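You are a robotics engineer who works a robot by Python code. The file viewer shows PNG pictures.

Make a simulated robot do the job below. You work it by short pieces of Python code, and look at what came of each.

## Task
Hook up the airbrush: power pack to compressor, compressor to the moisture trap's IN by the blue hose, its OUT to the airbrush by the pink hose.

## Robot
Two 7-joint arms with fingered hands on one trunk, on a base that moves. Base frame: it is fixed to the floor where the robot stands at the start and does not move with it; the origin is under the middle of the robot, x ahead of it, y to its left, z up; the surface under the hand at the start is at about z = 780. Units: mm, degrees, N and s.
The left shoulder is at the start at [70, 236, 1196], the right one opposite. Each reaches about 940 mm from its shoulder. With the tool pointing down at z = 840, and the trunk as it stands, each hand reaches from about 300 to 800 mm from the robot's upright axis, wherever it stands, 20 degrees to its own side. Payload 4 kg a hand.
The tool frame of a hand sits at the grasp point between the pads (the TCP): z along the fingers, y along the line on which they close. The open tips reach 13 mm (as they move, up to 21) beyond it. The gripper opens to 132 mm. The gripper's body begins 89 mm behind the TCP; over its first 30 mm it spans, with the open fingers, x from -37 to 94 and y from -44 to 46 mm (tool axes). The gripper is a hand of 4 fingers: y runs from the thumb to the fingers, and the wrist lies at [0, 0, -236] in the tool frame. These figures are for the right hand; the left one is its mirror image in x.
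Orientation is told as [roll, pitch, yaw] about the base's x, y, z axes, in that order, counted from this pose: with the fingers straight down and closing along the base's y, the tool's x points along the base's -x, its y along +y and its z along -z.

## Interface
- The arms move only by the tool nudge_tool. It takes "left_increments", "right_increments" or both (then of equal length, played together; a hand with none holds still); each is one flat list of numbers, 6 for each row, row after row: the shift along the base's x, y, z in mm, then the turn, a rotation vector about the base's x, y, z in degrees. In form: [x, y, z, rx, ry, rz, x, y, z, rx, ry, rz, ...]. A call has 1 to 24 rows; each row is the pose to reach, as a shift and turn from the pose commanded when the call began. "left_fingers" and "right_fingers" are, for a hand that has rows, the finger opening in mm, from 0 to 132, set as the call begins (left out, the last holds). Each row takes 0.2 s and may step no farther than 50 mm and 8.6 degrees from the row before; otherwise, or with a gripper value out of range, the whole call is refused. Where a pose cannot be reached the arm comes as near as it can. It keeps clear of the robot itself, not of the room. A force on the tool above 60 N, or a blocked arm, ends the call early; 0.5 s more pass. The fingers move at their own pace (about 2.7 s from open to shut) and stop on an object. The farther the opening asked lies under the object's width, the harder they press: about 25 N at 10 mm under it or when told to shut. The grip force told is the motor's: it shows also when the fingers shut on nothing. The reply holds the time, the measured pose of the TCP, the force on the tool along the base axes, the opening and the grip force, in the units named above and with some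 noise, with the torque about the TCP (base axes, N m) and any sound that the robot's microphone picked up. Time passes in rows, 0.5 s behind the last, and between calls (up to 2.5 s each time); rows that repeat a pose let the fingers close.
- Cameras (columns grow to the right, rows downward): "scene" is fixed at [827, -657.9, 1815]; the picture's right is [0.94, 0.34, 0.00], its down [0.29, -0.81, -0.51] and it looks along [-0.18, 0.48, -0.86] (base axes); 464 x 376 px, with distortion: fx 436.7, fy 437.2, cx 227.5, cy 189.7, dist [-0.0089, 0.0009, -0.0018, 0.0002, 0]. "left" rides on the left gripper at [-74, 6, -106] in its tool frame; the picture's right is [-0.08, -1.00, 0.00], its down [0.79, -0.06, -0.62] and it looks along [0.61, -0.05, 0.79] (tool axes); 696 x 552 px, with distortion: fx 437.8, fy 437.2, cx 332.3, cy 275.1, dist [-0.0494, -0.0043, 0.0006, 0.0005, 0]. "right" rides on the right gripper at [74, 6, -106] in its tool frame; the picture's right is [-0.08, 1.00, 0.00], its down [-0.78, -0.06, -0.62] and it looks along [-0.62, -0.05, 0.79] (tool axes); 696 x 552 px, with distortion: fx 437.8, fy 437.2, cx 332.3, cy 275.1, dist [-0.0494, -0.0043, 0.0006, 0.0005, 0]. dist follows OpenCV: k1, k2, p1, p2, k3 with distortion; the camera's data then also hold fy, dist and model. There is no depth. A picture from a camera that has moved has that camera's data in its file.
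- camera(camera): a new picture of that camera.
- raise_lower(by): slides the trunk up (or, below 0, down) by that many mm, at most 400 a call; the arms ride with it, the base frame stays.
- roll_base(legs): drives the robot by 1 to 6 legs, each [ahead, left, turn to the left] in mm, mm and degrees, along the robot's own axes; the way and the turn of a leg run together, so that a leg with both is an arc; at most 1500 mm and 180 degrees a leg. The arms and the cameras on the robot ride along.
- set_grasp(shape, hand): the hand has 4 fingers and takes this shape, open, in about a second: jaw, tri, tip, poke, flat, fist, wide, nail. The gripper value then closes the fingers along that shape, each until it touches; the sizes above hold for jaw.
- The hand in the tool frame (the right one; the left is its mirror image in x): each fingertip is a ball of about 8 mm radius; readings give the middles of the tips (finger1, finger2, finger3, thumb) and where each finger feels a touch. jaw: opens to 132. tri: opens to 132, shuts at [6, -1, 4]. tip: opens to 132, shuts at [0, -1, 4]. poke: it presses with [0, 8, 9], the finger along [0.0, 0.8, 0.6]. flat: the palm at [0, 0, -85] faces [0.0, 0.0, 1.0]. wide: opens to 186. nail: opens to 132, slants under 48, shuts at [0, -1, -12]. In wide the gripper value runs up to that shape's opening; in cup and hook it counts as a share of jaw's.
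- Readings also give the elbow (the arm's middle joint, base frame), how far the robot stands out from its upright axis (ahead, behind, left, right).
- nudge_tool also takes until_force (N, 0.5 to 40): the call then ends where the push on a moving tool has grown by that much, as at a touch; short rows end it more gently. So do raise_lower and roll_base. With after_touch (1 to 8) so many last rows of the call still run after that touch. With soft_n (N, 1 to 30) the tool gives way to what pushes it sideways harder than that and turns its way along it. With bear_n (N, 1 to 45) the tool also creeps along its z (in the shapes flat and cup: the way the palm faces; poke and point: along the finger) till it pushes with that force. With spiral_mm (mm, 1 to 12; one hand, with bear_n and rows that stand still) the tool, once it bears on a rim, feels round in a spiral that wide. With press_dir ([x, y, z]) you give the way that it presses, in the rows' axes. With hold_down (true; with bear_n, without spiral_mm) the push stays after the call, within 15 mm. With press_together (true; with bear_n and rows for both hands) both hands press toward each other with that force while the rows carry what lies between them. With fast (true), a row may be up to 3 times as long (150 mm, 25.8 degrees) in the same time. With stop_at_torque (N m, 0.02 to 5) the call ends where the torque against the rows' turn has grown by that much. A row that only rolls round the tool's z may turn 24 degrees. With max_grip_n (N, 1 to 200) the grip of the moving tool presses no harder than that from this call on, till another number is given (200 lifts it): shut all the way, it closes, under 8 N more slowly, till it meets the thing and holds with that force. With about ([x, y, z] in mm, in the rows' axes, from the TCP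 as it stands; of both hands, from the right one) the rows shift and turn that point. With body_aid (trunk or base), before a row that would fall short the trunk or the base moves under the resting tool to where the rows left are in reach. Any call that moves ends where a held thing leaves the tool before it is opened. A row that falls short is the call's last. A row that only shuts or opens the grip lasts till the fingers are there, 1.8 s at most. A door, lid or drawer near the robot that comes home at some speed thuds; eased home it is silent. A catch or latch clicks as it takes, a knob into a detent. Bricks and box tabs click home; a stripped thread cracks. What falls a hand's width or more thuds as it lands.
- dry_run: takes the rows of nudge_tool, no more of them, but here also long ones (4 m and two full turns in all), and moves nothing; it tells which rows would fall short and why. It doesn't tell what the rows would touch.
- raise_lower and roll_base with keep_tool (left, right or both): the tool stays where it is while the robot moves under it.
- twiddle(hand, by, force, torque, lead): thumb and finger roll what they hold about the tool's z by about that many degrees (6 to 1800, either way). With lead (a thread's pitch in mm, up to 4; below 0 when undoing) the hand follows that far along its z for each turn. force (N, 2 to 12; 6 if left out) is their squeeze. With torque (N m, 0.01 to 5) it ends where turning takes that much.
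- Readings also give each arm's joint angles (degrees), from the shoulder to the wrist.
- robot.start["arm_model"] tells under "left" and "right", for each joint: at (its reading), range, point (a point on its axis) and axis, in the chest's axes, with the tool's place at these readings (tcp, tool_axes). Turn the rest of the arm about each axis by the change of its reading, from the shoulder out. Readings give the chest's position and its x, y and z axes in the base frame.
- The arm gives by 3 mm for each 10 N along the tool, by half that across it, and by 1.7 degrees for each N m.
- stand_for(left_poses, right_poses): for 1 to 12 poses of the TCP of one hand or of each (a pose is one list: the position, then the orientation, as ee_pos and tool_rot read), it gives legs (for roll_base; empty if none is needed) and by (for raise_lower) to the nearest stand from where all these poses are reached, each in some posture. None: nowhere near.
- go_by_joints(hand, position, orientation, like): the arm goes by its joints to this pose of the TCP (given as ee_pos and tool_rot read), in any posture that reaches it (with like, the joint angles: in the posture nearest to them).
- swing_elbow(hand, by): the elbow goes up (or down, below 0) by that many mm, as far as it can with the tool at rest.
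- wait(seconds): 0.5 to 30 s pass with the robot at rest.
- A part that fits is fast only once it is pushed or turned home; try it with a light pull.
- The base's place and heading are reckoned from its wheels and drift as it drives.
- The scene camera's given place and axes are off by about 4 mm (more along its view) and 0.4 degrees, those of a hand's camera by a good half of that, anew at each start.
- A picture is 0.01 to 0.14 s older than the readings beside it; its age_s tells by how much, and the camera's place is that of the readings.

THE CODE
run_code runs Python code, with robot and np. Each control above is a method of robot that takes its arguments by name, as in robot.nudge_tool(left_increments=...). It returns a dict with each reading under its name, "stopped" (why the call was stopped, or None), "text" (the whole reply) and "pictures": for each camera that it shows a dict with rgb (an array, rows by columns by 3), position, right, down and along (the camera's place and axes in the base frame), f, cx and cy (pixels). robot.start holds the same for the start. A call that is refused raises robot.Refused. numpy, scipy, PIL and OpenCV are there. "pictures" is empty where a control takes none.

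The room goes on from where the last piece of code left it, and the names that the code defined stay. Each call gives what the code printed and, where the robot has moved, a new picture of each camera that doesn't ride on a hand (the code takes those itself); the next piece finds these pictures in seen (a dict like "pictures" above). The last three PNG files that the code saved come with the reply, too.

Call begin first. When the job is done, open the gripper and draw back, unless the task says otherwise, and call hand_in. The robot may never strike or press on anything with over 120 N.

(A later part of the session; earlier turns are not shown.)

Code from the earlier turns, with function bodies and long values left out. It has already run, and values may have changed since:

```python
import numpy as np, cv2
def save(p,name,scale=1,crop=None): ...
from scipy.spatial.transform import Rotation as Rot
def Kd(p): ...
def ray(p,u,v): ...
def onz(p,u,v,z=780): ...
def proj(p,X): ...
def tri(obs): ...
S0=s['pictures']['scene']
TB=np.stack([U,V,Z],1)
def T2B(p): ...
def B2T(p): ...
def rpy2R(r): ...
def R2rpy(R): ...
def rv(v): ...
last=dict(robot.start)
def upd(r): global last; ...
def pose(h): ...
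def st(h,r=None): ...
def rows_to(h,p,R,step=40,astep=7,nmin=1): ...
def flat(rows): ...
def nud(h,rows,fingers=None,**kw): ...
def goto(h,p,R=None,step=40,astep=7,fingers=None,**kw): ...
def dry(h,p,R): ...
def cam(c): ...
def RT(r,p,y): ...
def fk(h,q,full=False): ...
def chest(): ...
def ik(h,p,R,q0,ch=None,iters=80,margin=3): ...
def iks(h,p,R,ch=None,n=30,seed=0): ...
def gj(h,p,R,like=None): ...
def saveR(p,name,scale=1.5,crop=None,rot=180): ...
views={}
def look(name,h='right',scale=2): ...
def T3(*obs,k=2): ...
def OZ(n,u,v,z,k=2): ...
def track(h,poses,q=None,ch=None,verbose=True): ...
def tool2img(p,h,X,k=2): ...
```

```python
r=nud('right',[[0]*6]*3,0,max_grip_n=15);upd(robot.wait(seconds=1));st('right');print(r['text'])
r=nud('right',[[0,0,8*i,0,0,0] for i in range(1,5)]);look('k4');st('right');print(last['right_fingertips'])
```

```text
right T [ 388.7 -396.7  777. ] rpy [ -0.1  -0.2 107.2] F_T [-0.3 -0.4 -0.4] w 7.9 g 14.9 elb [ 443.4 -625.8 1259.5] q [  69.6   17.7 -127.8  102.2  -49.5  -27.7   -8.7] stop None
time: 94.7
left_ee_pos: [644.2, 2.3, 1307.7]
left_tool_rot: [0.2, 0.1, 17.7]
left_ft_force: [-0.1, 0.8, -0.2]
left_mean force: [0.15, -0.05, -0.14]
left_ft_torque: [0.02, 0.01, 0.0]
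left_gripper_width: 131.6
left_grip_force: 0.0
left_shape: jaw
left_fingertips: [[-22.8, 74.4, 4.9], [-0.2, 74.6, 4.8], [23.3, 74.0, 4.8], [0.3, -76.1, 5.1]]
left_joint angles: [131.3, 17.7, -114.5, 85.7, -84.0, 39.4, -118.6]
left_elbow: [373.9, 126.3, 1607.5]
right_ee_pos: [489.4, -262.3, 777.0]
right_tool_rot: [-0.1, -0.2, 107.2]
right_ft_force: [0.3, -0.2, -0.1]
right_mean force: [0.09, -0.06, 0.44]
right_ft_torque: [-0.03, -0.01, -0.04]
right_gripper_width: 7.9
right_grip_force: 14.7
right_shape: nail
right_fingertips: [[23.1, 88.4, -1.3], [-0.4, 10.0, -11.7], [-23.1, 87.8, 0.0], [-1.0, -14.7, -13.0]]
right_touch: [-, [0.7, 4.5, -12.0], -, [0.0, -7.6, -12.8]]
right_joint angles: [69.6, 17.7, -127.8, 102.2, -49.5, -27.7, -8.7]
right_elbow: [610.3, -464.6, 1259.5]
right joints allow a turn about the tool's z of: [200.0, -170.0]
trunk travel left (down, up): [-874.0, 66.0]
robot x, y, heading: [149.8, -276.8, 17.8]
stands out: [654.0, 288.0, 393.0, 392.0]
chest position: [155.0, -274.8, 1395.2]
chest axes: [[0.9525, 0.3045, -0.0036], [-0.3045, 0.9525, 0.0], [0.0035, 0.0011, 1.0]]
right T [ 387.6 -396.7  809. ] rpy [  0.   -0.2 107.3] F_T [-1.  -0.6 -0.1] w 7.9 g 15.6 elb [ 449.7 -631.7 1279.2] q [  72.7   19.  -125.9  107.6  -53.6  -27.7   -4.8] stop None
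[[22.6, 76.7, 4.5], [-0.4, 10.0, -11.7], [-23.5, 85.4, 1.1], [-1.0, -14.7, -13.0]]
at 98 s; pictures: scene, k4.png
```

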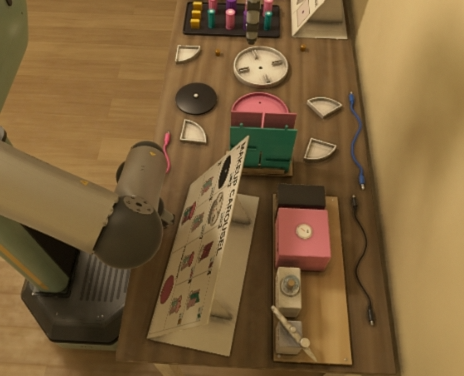

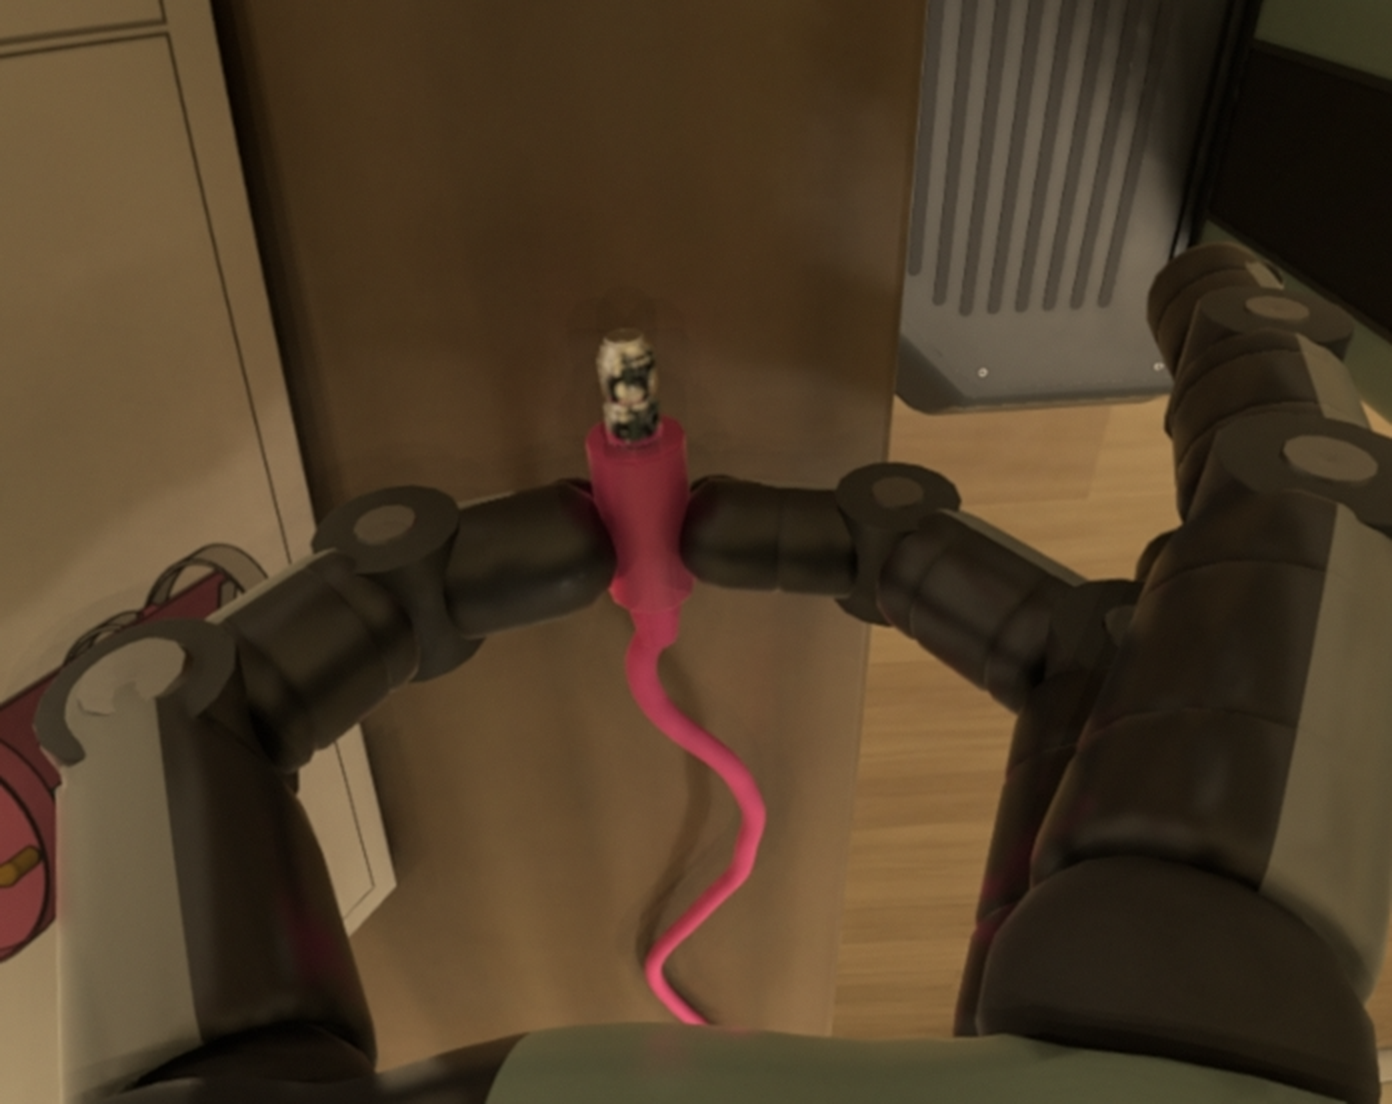

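```python
for i in range(3):
    upd(robot.wait(seconds=2));print(last['right_fingertips'],last['right_gripper_width'],last['right_grip_force'])
nud('right',[[0]*6]*3,0,max_grip_n=200)
for i in range(3):
    upd(robot.wait(seconds=2));print(last['right_fingertips'],last['right_gripper_width'],last['right_grip_force'],last.get('right_touch'))
look('k5',scale=1.3)
print('tbl back',OZ('v2',270,701,780),OZ('v2',1100,660,780),OZ('v1',485,728,780))
print('wall',OZ('v1',205,428,80),OZ('v1',410,414,80),OZ('v1',232,402,0),OZ('v1',410,391,0))
```

```text
[[22.6, 76.7, 4.5], [-0.4, 10.0, -11.7], [-23.5, 85.4, 1.1], [-1.0, -14.7, -13.0]] 7.8 15.4
[[22.6, 76.7, 4.5], [-0.4, 10.0, -11.7], [-23.5, 85.4, 1.1], [-1.0, -14.7, -13.0]] 7.8 14.6
[[22.6, 76.7, 4.5], [-0.4, 10.0, -11.7], [-23.5, 85.4, 1.1], [-1.0, -14.7, -13.0]] 7.8 15.0
[[23.2, 76.3, 4.0], [0.2, 8.5, -12.4], [-23.5, 85.4, 1.1], [-1.0, -14.7, -13.0]] 7.4 25.2 [None, [-0.2, 4.4, -12.5], None, [-0.2, -8.2, -13.0]]
[[23.2, 76.3, 4.0], [0.2, 8.5, -12.4], [-23.5, 85.4, 1.1], [-1.0, -14.7, -13.0]] 7.4 24.9 [None, [0.3, 5.4, -12.0], None, [0.0, -7.8, -12.6]]
[[23.2, 76.3, 4.0], [0.2, 8.5, -12.4], [-23.5, 85.4, 1.1], [-1.0, -14.7, -13.0]] 7.4 24.6 [None, [-0.3, 5.0, -12.7], None, [0.3, -7.7, -13.2]]
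tbl back [ 971.8 -641.2  780. ] [ 975.8 -147.4  780. ] [ 970.8 -715.6  780. ]
wall [  988.8 -1249.6    80. ] [ 992. -960.   80.] [  978.4 -1244.8     0. ] [ 983.5 -980.4    0. ]
at 111 s; pictures: scene, k5.png
```

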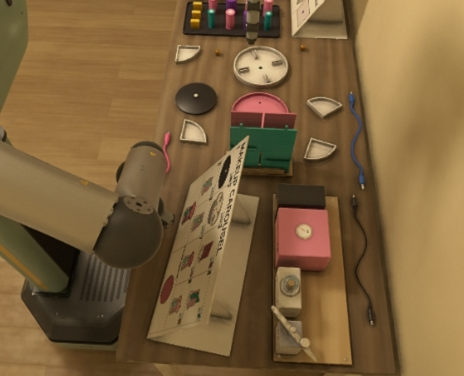

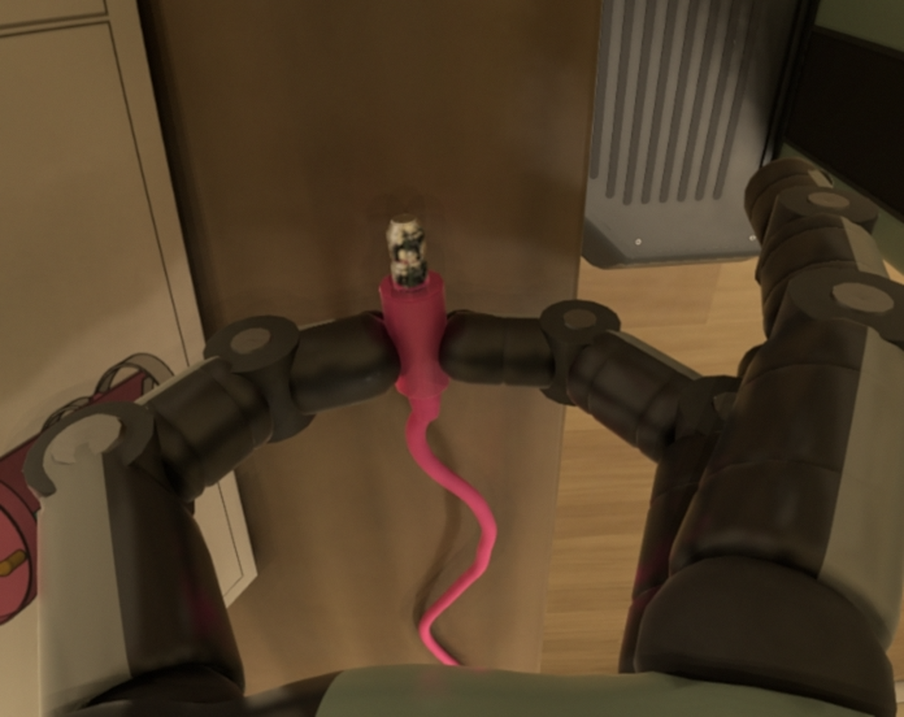

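```python
goto('right',T2B([392,-320,830]),RT(0,0,90),step=15);st('right');look('k6',scale=1.3);look('l2','left',1.3)
```

```text
right T [ 392.8 -318.2  830.3] rpy [  0.    0.4 107.3] F_T [ 0.5  0.8 -0.8] w 7.4 g 24.9 elb [ 462.8 -558.8 1276.5] q [  72.7    7.2 -120.5  102.   -61.4  -23.5    4. ] stop None
at 114 s; pictures: scene, k6.png, l2.png
```

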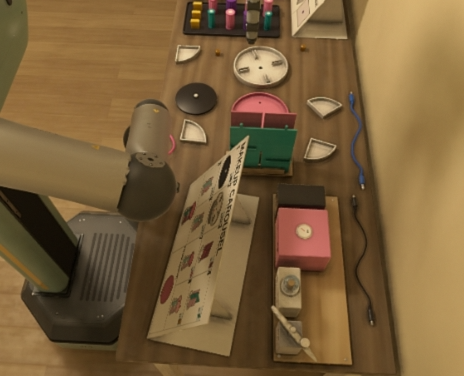

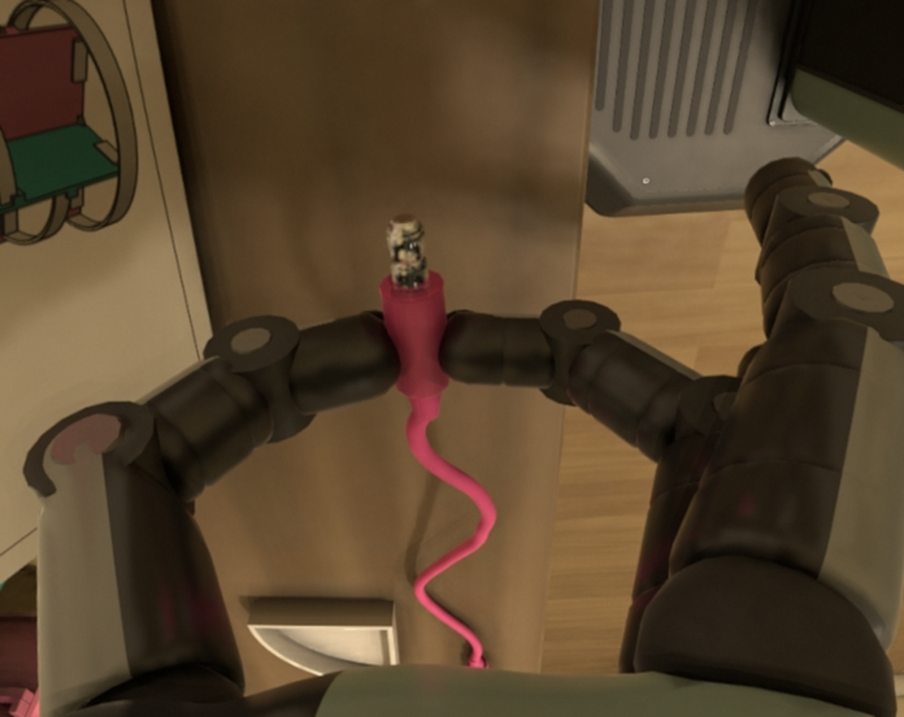

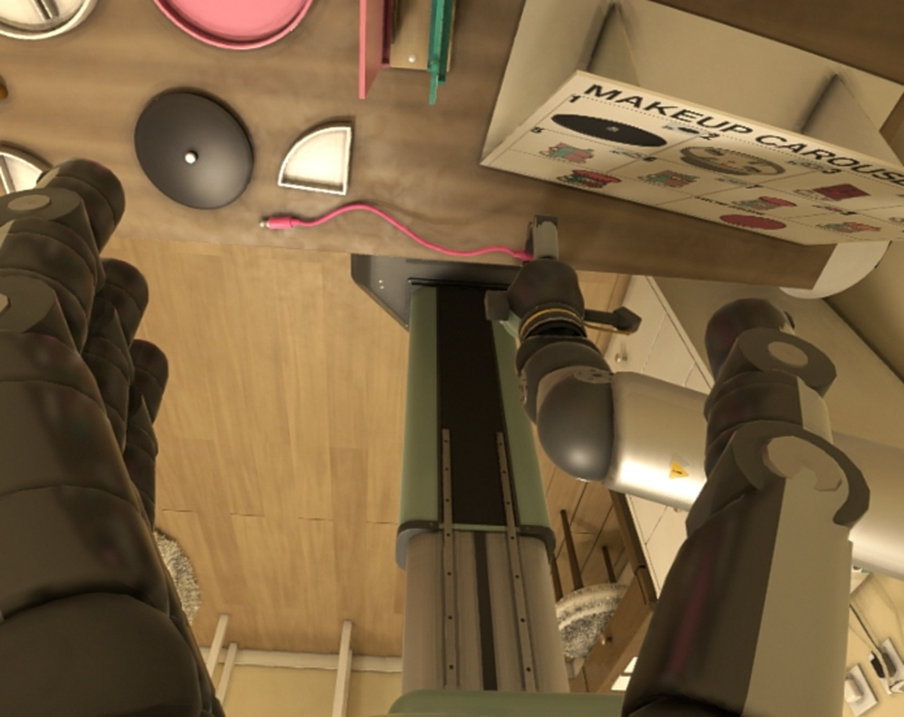

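```python
goto('right',T2B([392,-260,800]),RT(0,0,90),step=12);st('right');look('l3','left',1.3)
print(OZ('l2',260,223,787,1.3))
```

```text
right T [ 392.6 -261.1  800.3] rpy [ -0.3  -0.1 107.3] F_T [ 0.2  0.4 -0.5] w 7.4 g 24.8 elb [ 448.7 -508.1 1248.9] q [  67.9   -1.6 -120.2   90.1  -60.4  -22.7    2.1] stop None
[383.1  -5.  787. ]
at 116 s; pictures: scene, l3.png
```

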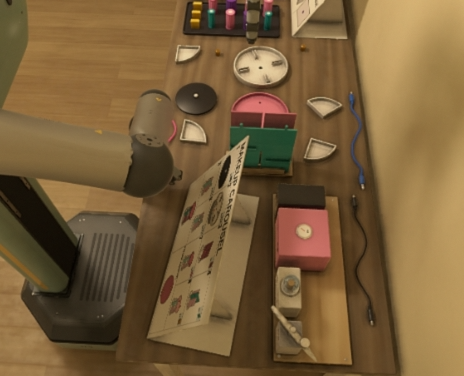

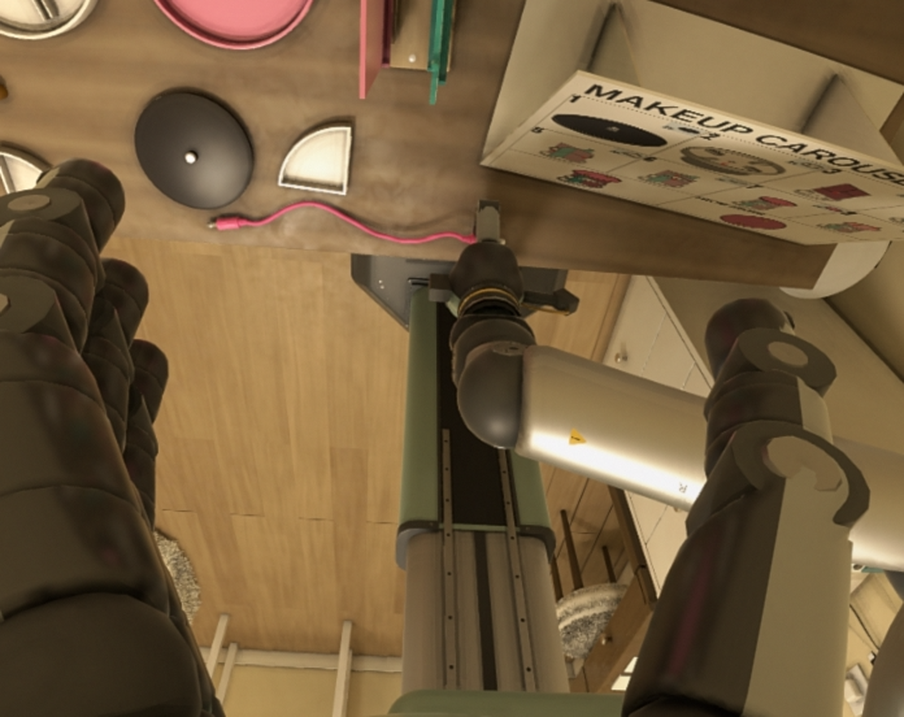

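```python
goto('right',T2B([392,-212,790]),RT(0,0,85),step=10);st('right')
r=nud('right',[[0,0,-1.5*i,0,0,0] for i in range(1,12)],until_force=2.5);st('right')
nud('right',[[0,0,1,0,0,0]]*4,30);upd(robot.wait(seconds=0.5))
p,R=pose('right');goto('right',p+[0,0,120],R,step=15);look('l4','left',1.3);print(last['right_fingertips'])
```

```text
right T [ 391.1 -212.4  787.8] rpy [  0.3  -0.1 103. ] F_T [-0.2  0.3  0. ] w 7.4 g 25.0 elb [ 431.9 -465.  1235.2] q [  64.3   -8.6 -118.4   79.3  -61.4  -20.5    3.9] stop None
right T [ 391.5 -213.7  775.3] rpy [  0.3  -0.2 103. ] F_T [0.1 0.4 0.5] w 7.3 g 24.9 elb [ 429.  -461.2 1227.5] q [  63.1   -8.9 -119.4   77.4  -59.9  -20.7    2.3] stop stopped in row 11 (right hand): the force on the tool changed by as much as was asked; the commanded pose now lies on the row's line, as far along as the tool got
[[22.8, 103.1, -12.7], [-0.1, 22.7, -10.6], [-23.0, 102.3, -12.0], [-0.6, -24.8, -11.5]]
at 125 s; pictures: scene, l4.png
```

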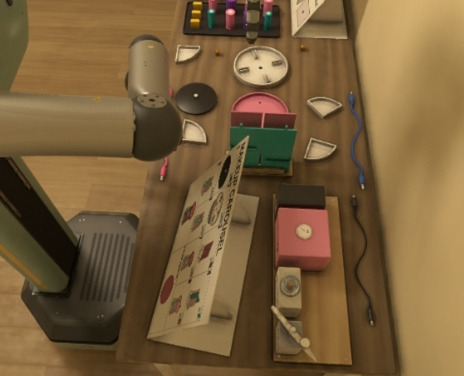

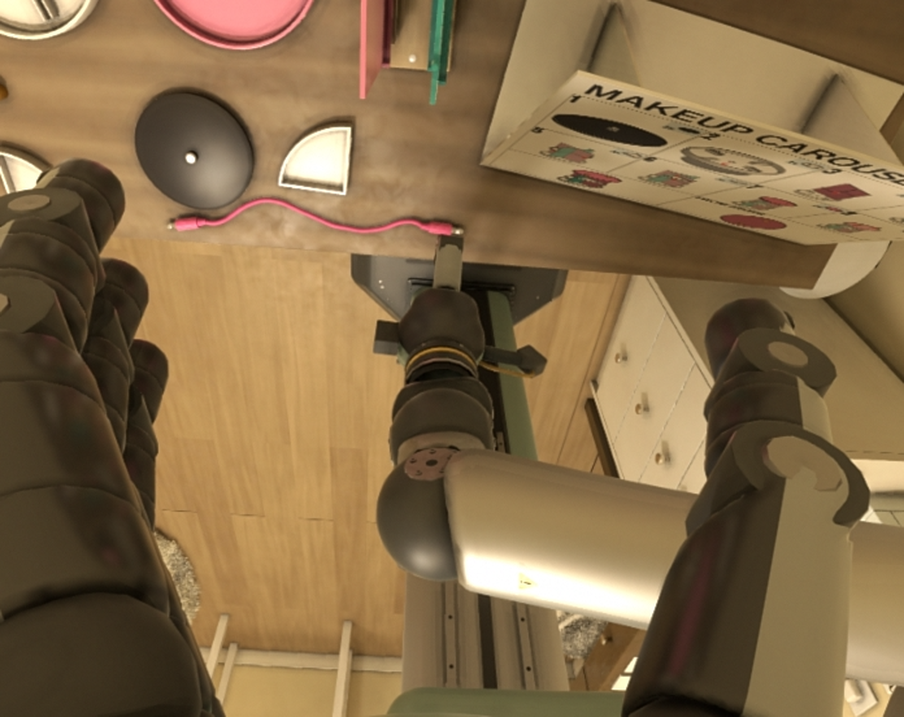

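```python
track('left',[(T2B([600,-100,1310]),RT(0,0,-20)),(T2B([560,50,1310]),RT(0,0,-60)),(T2B([540,120,1310]),RT(0,0,-90))])
goto('left',T2B([560,80,1310]),RT(0,0,-70));st('left');look('l5','left',1.5)
```

```text
[ 600. -100. 1310.] e 0.0 q [ 137.8   27.6 -123.7   92.9  -81.    40.6 -144.5] elb [ 358.    69.5 1618.9]
[ 560.   50. 1310.] e 97.7 q [ 150.3   46.8 -130.2  118.5  -81.    28.3 -169. ] elb [ 273.7  167.9 1605.2]
[ 540.  120. 1310.] e 216.6 q [ 154.5   46.9 -130.   141.   -81.    17.2 -169. ] elb [ 257.7  168.1 1614.9]
left T [ 576.4  -14.3 1310.6] rpy [ -0.1   0.  -27.9] F_T [ 1. -0.  0.] w 131.6 g 0.0 elb [ 289.6   97.  1652.7] q [ 152.9   31.8 -145.7  101.8  -67.4   45.8 -172.3] stop None
at 128 s; pictures: scene, l5.png
```

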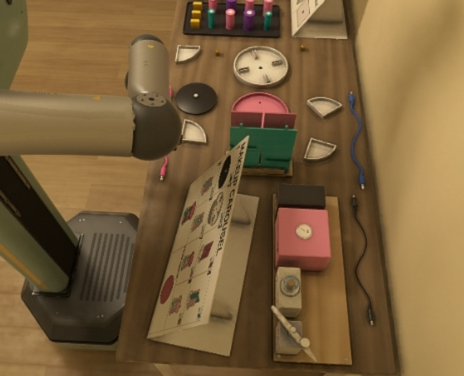

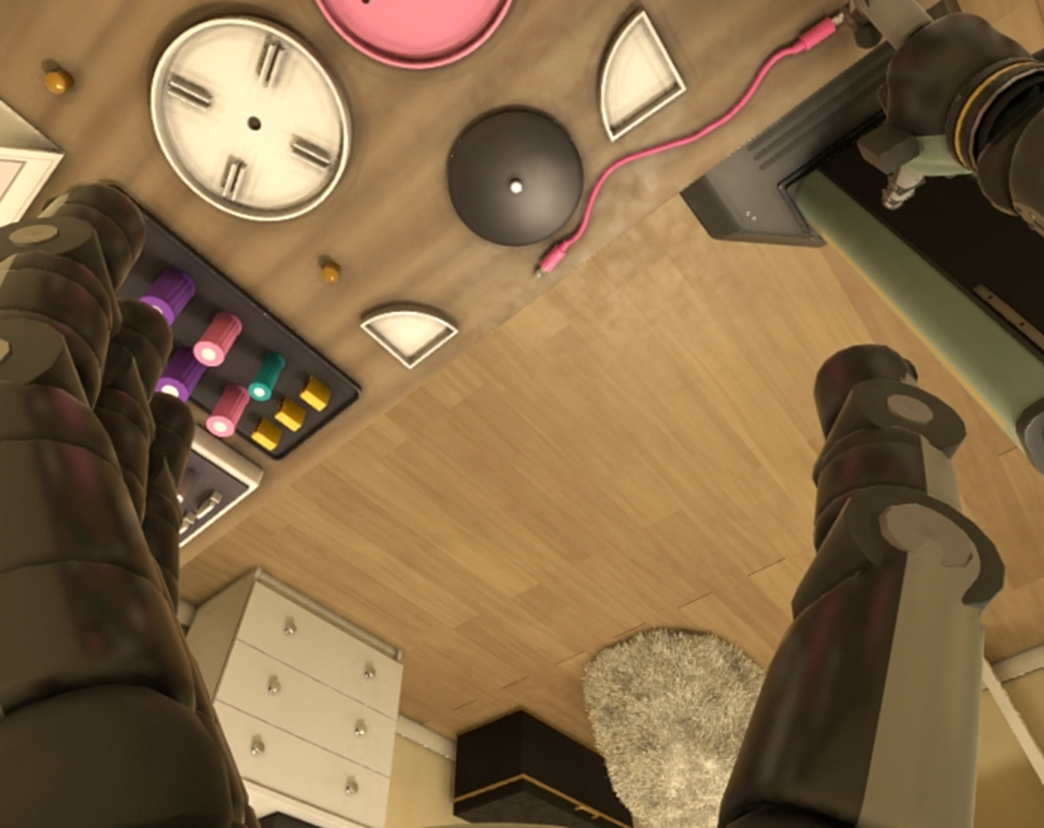

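```python
goto('left',T2B([560,0,1310]),RT(0,0,60));
Lp=T2B([500,-20,1300]);LR=TB@rv([-35,0,0])@rpy2R([0,0,90])
track('left',[(Lp,LR)])
goto('left',Lp,LR);st('left')
goto('right',T2B([400,-260,1120]),RT(0,0,85));goto('right',T2B([500,-400,1130]),RT(0,0,0));st('right')
upd(robot.set_grasp(shape='poke',hand='right'));print(last['right_fingertips'])
look('h1','left',2)
```

```text
[ 500.  -20. 1300.] e 0.1 q [ 147.6   71.2 -128.3  112.   -73.    48.3  -41. ] elb [ 217.9  253.1 1498.8]
left T [ 497.8  -16.6 1299.6] rpy [ -0.3  34.7 106.8] F_T [-0.4  0.5 -0.3] w 131.6 g 0.1 elb [ 211.7  251.1 1497.9] q [ 149.    72.  -129.   112.8  -73.9   48.3  -41.8] stop None
right T [ 500.6 -400.1 1131.9] rpy [-0.1  0.2 17.4] F_T [-0.4  0.8  0.5] w 29.6 g 0.0 elb [ 427.3 -665.1 1536.4] q [ 117.3   25.7 -113.2  119.7  -68.7   16.1   92.3] stop None
[[23.3, 8.1, -30.7], [-0.5, 11.6, -28.4], [-22.7, 7.8, -29.5], [-0.4, 2.2, 5.6]]
at 142 s; pictures: scene, h1.png
```

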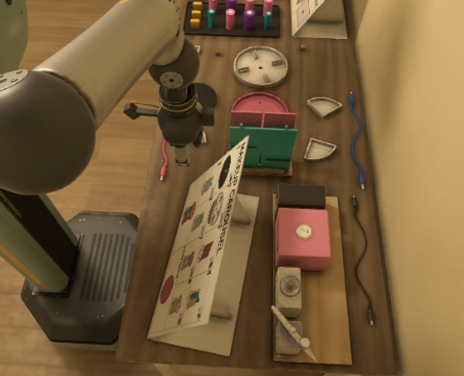

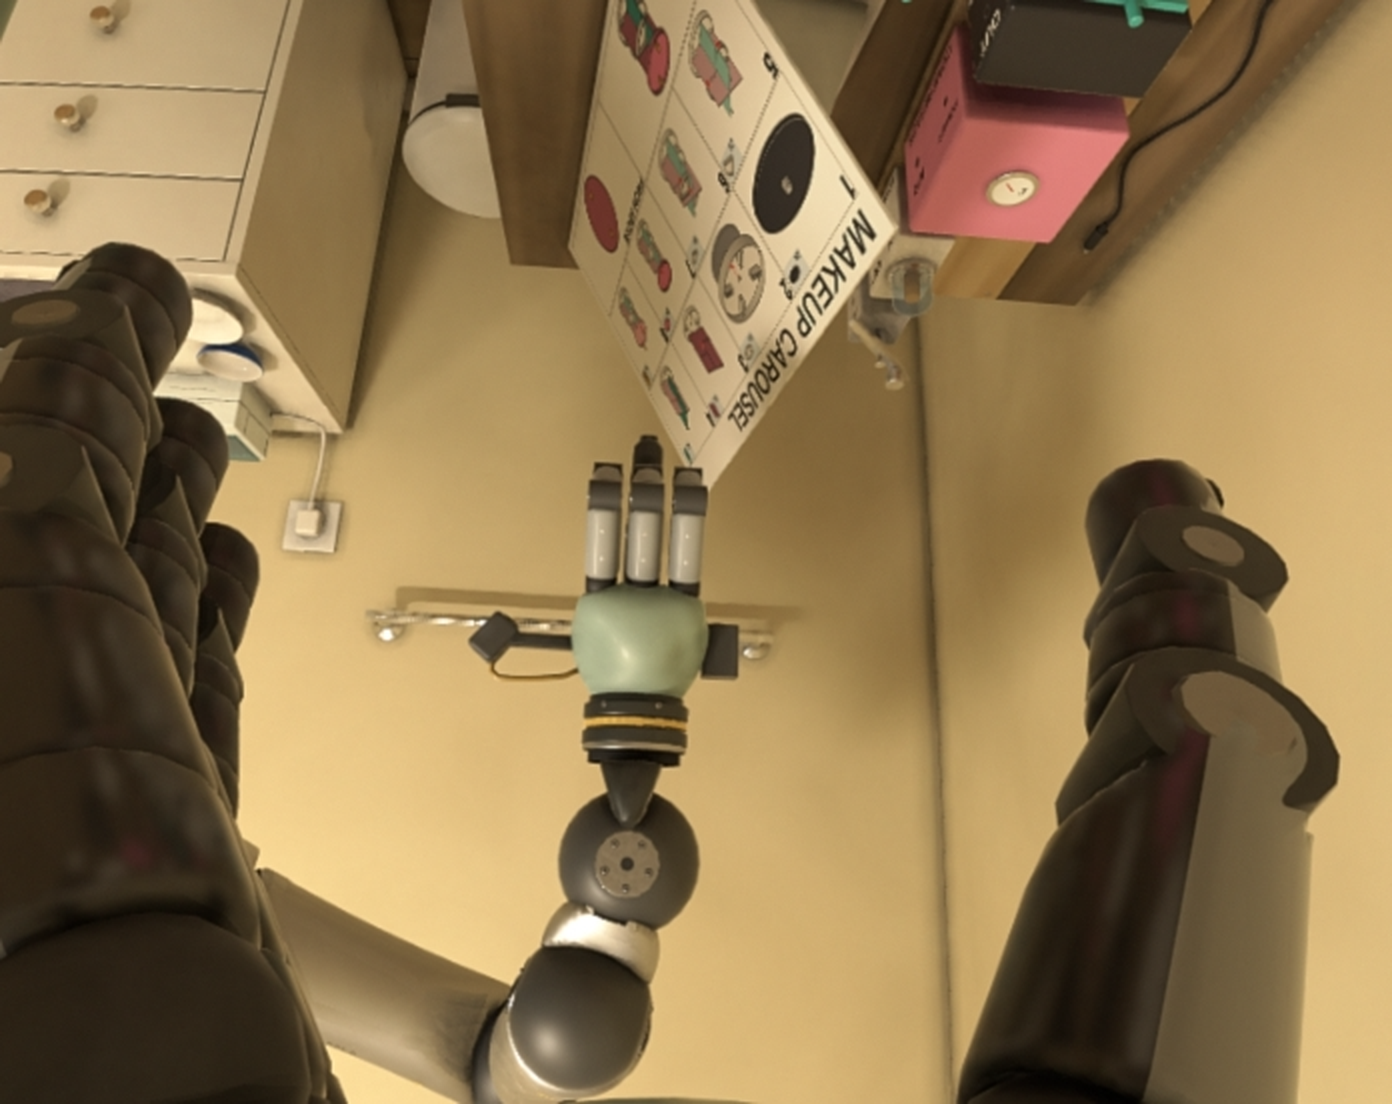

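```python
def ontool(name,h_pose,u,v,axis,val=0,k=2):
    pp,R=h_pose;o,r=ray(views[name],(u+.5)/k-.5,(v+.5)/k-.5);o=R.T@(o-pp);r=R.T@r
    return o+r*(val-o[axis])/r[axis]
hp=pose('right')
for n,(u,v) in dict(camout=(468,640),camlow=(503,611),camhigh=(491,663),cablehigh=(500,677),blk1=(738,625),blk2=(738,678),ballL=(559,860),ballR=(699,860),tip=(648,436),j5=(580,1018),j5R=(651,1018)).items():print(n,ontool('h1',hp,u,v,1))
goto('right',T2B([500,-330,1130]),RT(0,0,90));look('h2','left',2);hp2=pose('right')
upd(robot.set_grasp(shape='nail',hand='right'));nud('right',[[0]*6]*3,10);upd(robot.wait(seconds=1));look('h3','left',2)
save(views['h2'],'h2.png',4,(230,170,430,400));save(views['h3'],'h3.png',4,(230,170,430,400))
```

```text
camout [  96.1    0.  -118. ]
camlow [  77.7    0.  -100. ]
camhigh [  81.7    0.  -130.6]
cablehigh [  75.9    0.  -138.3]
blk1 [ -59.2    0.  -101.4]
blk2 [ -59.6    0.  -132.5]
ballL [  35.6    0.  -235.5]
ballR [ -39.8    0.  -232.8]
tip [-1.4  0.  15.9]
j5 [  19.6    0.  -313.2]
j5R [ -17.1    0.  -312.1]
at 151 s; pictures: scene, h2.png, h3.png
```

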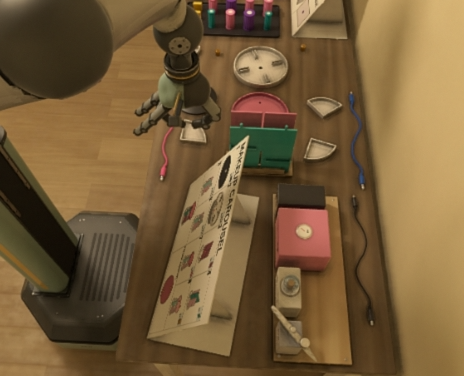

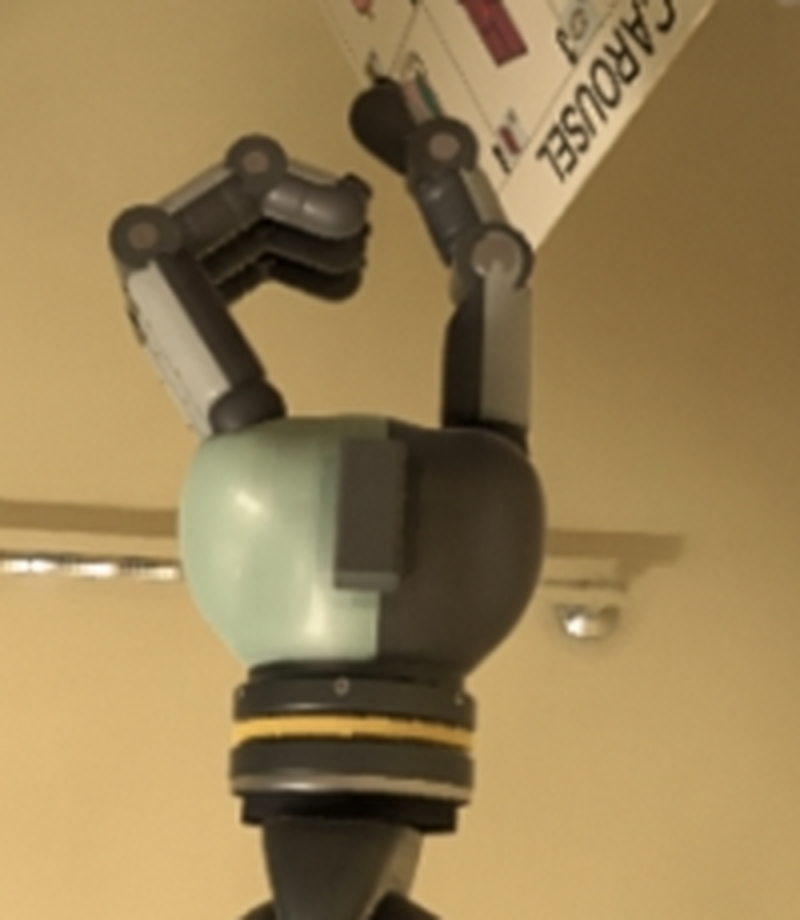

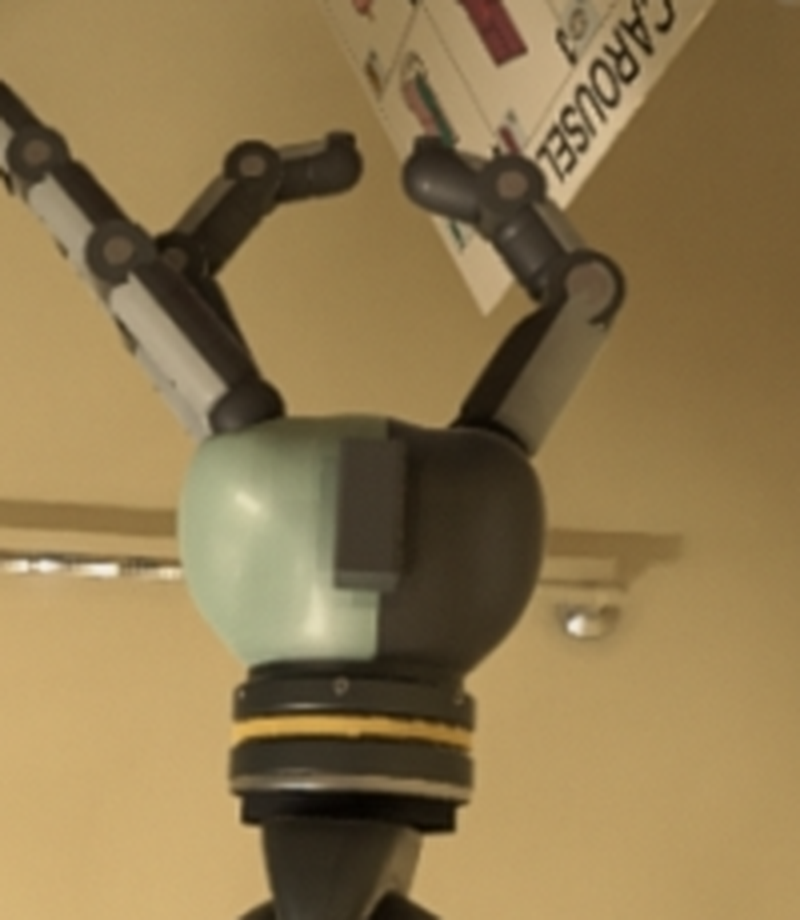

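```python
def chain(pts,r,n=4):
    out=[]
    for a,b in zip(pts[:-1],pts[1:]):
        for t in np.linspace(0,1,n):out.append(list(np.array(a)*(1-t)+np.array(b)*t)+[r])
    return out
def handsph(shape,w=10):
    S={}
    S['body']=[[0,y,-108,38] for y in (-8,8)]+[[0,0,-150,31],[0,0,-180,28],[0,0,-236,39]]
    S['cam']=chain([[40,6,-115],[70,6,-115]],8)+[[81,6,-115,17],[60,6,-135,5]]
    S['blk']=[[-51,0,z,11] for z in (-105,-118,-128)]
    if shape=='poke':
        S['th']=chain([[0,2,5.6],[0,-16,-6],[0,-30,-35],[0,-30,-78]],9.5)
        for x in(-23,0,23):S['f%d'%x]=chain([[x,8,-30],[x,30,-17],[x,56,-36],[x,30,-75]],9.5)
    if shape=='nail':
        e=w/2-5
        S['th']=chain([[0,-15-e,-12],[0,-33-e,-15],[0,-55-e*.6,-42],[0,-32,-78]],9.5)
        S['f0']=chain([[0,13+e,-11],[0,34+e,-11],[0,54+e*.6,-35],[0,33,-72]],9)
        for x in(-23,23):S['f%d'%x]=chain([[x,102,-12],[x,86,-20],[x,64,-42],[x,30,-75]],9)+chain([[x,80,3],[x,70,-14],[x,55,-38],[x,30,-75]],9)
    return {k:np.array(v,float) for k,v in S.items()}
def box(u0,u1,v0,v1,z0,z1): return (np.array([u0+u1,v0+v1,z0+z1])/2,np.eye(3),np.array([u1-u0,v1-v0,z1-z0])/2)
OB={'pack':box(705,822,-347,-287,780,872),'comp':box(705,826,-490,-365,780,877),'trap':box(705,752,-606,-509,780,862),'bowl':box(710,750,-580,-537,860,895),'abase':box(703,752,-686,-628,780,880),'wall':box(995,1100,-2000,2000,0,2500),'rack':box(565,760,-214,-140,780,975),'board':box(698,868,-700,-272,780,791)}
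def setcard(cu,cv,ang):
    Rz=rv([0,0,ang]);c=np.array([cu,cv,780.])
    Rp=Rz@rv([0,30,0]);OB['card']=(c+Rz@np.array([-96+76,0,132]),Rp,np.array([2,210,152.]))
    for i,vv in enumerate((-125,125)):OB['rib%d'%i]=(c+Rz@np.array([20,vv,55]),Rz@rv([0,-27,0]),np.array([25,2,70.]))
setcard(538,-476,-8.4)
def sd(P,b):
    c,R,h=b;q=np.abs((P-c)@R)-h;return np.linalg.norm(np.maximum(q,0),axis=1)+np.minimum(q.max(1),0)
def segd(P,a,b,r):
    a=np.array(a,float);b=np.array(b,float);t=np.clip((P-a)@(b-a)/((b-a)@(b-a)),0,1);return np.linalg.norm(P-a-t[:,None]*(b-a),axis=1)-r
BR=[([687,-610,893],[762,-697,900],7),([745,-680,900],[745,-680,920],11)]
def clear(p,R,shape,q=None,w=10,h='right',top=4,ch=None):
    S=handsph(shape,w);W={}
    for k,s in S.items():
        P=s[:,:3].copy()
        if h=='left':P[:,0]*=-1
        W[k]=((P@R.T+p)@TB,s[:,3])
    if q is not None:
        c,C=ch if ch is not None else chest();pts=(fk(h,q,True)[2]@C.T+c)@TB
        a=np.array(chain([pts[5],pts[4],pts[3]],41,8));W['fore']=(a[:,:3],a[:,3])
        a=np.array(chain([pts[3],pts[1]],55,8));W['upper']=(a[:,:3],a[:,3])
    res=[]
    for k,(P,r) in W.items():
        for n,b in OB.items():res.append((round(float((sd(P,b)-r).min())),k,n))
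        res.append((round(float(min((segd(P,*x)-r).min() for x in BR))),k,'brush'))
    res.sort();return res[:top]
def plan(h,poses,shape,w=10,q=None,ch=None):
    q=np.array(last[h+'_joint angles']) if q is None else q
    for p,R in poses:
        q,e=ik(h,p,R,q,ch);print(B2T(p),'e%.0f'%e,np.round(q),clear(p,R,shape,q,w,h,ch=ch))
    return q
PR=TB@rv([0,4,0])@rpy2R([0,0,90])
plan('right',[(T2B([672,-455,1100]),PR),(T2B([672,-455,1010]),PR),(T2B([665,-455,960]),PR),(T2B([652,-455,900]),PR),(T2B([652,-455,850]),PR),(T2B([652,-455,794]),PR)],'poke')
```

```text
[ 672. -455. 1100.] e0 [ 114.   13. -135.   77.  -58.   35.  -27.] [(77, 'f-23', 'card'), (77, 'th', 'card'), (78, 'f0', 'card'), (80, 'f23', 'card')]
[ 672. -455. 1010.] e0 [ 105.   12. -137.   73.  -53.   29.  -26.] [(8, 'f-23', 'card'), (11, 'f0', 'card'), (14, 'f23', 'card'), (66, 'body', 'card')]
[ 665. -455.  960.] e0 [  99.   11. -137.   71.  -50.   26.  -26.] [(19, 'f-23', 'card'), (22, 'f0', 'card'), (25, 'f23', 'card'), (31, 'body', 'card')]
[ 652. -455.  900.] e0 [  93.   10. -139.   68.  -46.   22.  -26.] [(24, 'body', 'card'), (37, 'th', 'comp'), (38, 'f-23', 'card'), (41, 'f0', 'card')]
[ 652. -455.  850.] e0 [  86.    8. -140.   60.  -43.   22.  -27.] [(12, 'th', 'comp'), (38, 'body', 'card'), (40, 'fore', 'card'), (49, 'f-23', 'comp')]
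[ 652. -455.  794.] e0 [  77.    3. -143.   48.  -40.   25.  -29.] [(7, 'body', 'comp'), (8, 'th', 'comp'), (19, 'fore', 'card'), (20, 'th', 'board')]
at 151 s; pictures: none, as the robot has not moved
```

```python
upd(robot.set_grasp(shape='poke',hand='right'))
goto('right',T2B([680,-455,1110]),PR);st('right')
Lp=T2B([660,-90,1130]);LR=RT(0,0,90)
track('left',[(Lp,LR)])
goto('left',Lp,LR);st('left')
for P in ([680,-455,1010],[668,-455,960],[654,-455,900]):
    r=goto('right',T2B(P),PR,step=10,until_force=4);st('right')
    if r['stopped']:break
look('l6','left',2)
```

```text
right T [ 677.1 -454.8 1106.2] rpy [  4.   -0.4 107.8] F_T [-0.1 -0.4 -0.4] w 0.0 g 0.1 elb [ 456.  -609.2 1513.7] q [ 113.5   15.1 -130.3   76.5  -63.6   33.1  -30. ] stop None
[ 660.  -90. 1130.] e 0.1 q [ 120.8   24.2 -134.8   87.8  -60.    28.9  -30.1] elb [ 423.1   53.2 1542.4]
left T [ 661.6  -90.  1131.4] rpy [ -0.1  -0.1 107.6] F_T [ 0.3 -0.4  0.1] w 131.7 g 0.1 elb [ 422.8   67.9 1522.1] q [ 116.6   27.3 -126.3   86.8  -67.8   24.4  -33.4] stop None
right T [ 683.4 -452.9 1011.1] rpy [  4.1   0.2 107.6] F_T [-0.5 -0.   0.4] w 0.0 g 0.0 elb [ 473.6 -598.1 1439.3] q [ 100.5   14.  -126.    69.2  -63.9   24.   -33.5] stop None
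right T [ 666.  -455.   960.1] rpy [  4.    0.1 107. ] F_T [ 0.5  0.  -0.6] w 0.0 g 0.0 elb [ 476.3 -604.7 1407.5] q [  95.5   15.  -126.2   70.2  -60.7   19.4  -32. ] stop None
right T [ 656.  -454.2  899.4] rpy [  4.1   0.  107.4] F_T [-0.2 -0.3  0.7] w 0.0 g 0.0 elb [ 476.3 -600.4 1365.8] q [  88.8   13.8 -127.3   66.8  -56.4   16.1  -32.8] stop None
at 168 s; pictures: scene, l6.png
```

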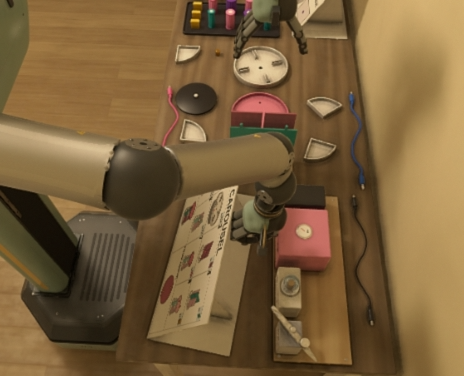

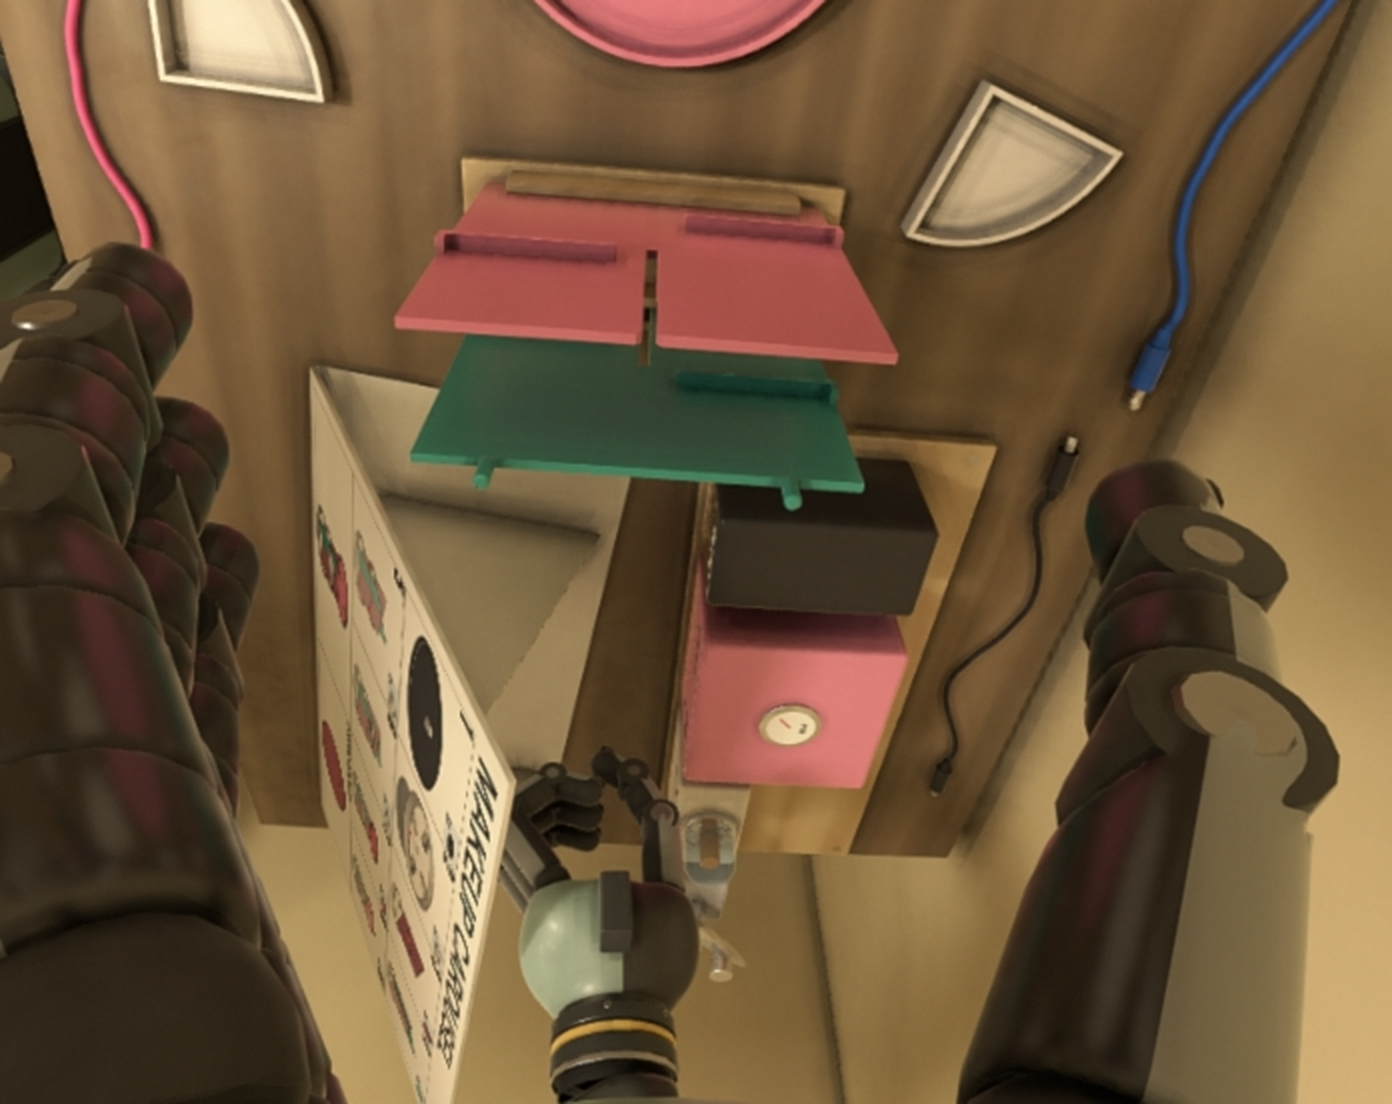

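```python
CMD={'left':None,'right':None}
def cpose(h):
    if CMD[h] is None:
        ps=[];Rs=[]
        for i in range(2):
            upd(robot.wait(seconds=0.5));p,R=pose(h);ps.append(p)
        CMD[h]=(np.mean(ps,0),R)
    return CMD[h]
def goto(h,p,R=None,step=40,astep=7,fingers=None,hold=0,**kw):
    p=np.array(p,float)
    for it in range(8):
        p0,R0=cpose(h)
        if R is None:R=R0
        d=p-p0;w=Rot.from_matrix(R@R0.T).as_rotvec(degrees=True)
        n=int(max(1,np.ceil(np.linalg.norm(d)/step-1e-6),np.ceil(np.linalg.norm(w)/astep-1e-6)));m=min(n,24-hold)
        rows=[list(d*i/n)+list(w*i/n) for i in range(1,m+1)]
        if m==n:rows+=[rows[-1]]*hold
        a={h+'_increments':flat(rows)}
        if fingers is not None:a[h+'_fingers']=fingers
        r=upd(robot.nudge_tool(**a,**kw))
        CMD[h]=(p0+d*m/n,rv(w*m/n)@R0)
        err=np.linalg.norm(pose(h)[0]-CMD[h][0]);ea=np.degrees(Rot.from_matrix(pose(h)[1]@CMD[h][1].T).magnitude())
        if r['stopped'] or err>8 or ea>3:
            print('STOP/short',r['stopped'],round(err,1),round(ea,1),[l for l in r['text'].split('\n') if 'short' in l]);CMD[h]=None;r['bad']=True;return r
        if m==n:break
    r['bad']=False;return r
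def nud(h,rows,fingers=None,**kw):
    a={h+'_increments':flat(rows)}
    if fingers is not None: a[h+'_fingers']=fingers
    r=upd(robot.nudge_tool(**a,**kw))
    if r['stopped'] or any(k in kw for k in('bear_n','soft_n','about')) or CMD[h] is None:CMD[h]=None
    else:CMD[h]=(CMD[h][0]+np.array(rows[-1][:3]),rv(rows[-1][3:])@CMD[h][1])
    return r
print(OZ('l6',630,482,783),OZ('l6',565,760,783))
r=goto('right',T2B([653,-455,815]),PR,step=8,until_force=4);st('right')
r=goto('right',T2B([653,-455,788]),PR,step=1.5,until_force=2.5);st('right');look('l7','left',2)
```

```text
[ 659.  -319.7  783. ] [ 621.8 -593.5  783. ]
right T [ 652.7 -454.8  815.1] rpy [  4.2   0.  107.6] F_T [ 0.8  0.5 -0.1] w 0.0 g 0.2 elb [ 466.8 -571.2 1300.2] q [  77.2    9.  -127.5   52.2  -52.7   15.2  -38.4] stop None
STOP/short stopped in row 16 (right hand): the force on the tool changed by as much as was asked; the commanded pose now lies on the row's line, as far along as the tool got 6.8 0.2 []
right T [ 653.2 -454.5  794.8] rpy [  4.2   0.  107.4] F_T [ 0.5 -0.1  0.8] w 0.0 g 0.1 elb [ 460.8 -557.3 1278.8] q [  73.3    7.  -126.2   45.5  -52.9   15.3  -41.9] stop stopped in row 16 (right hand): the force on the tool changed by as much as was asked; the commanded pose now lies on the row's line, as far along as the tool got
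at 177 s; pictures: scene, l7.png
```

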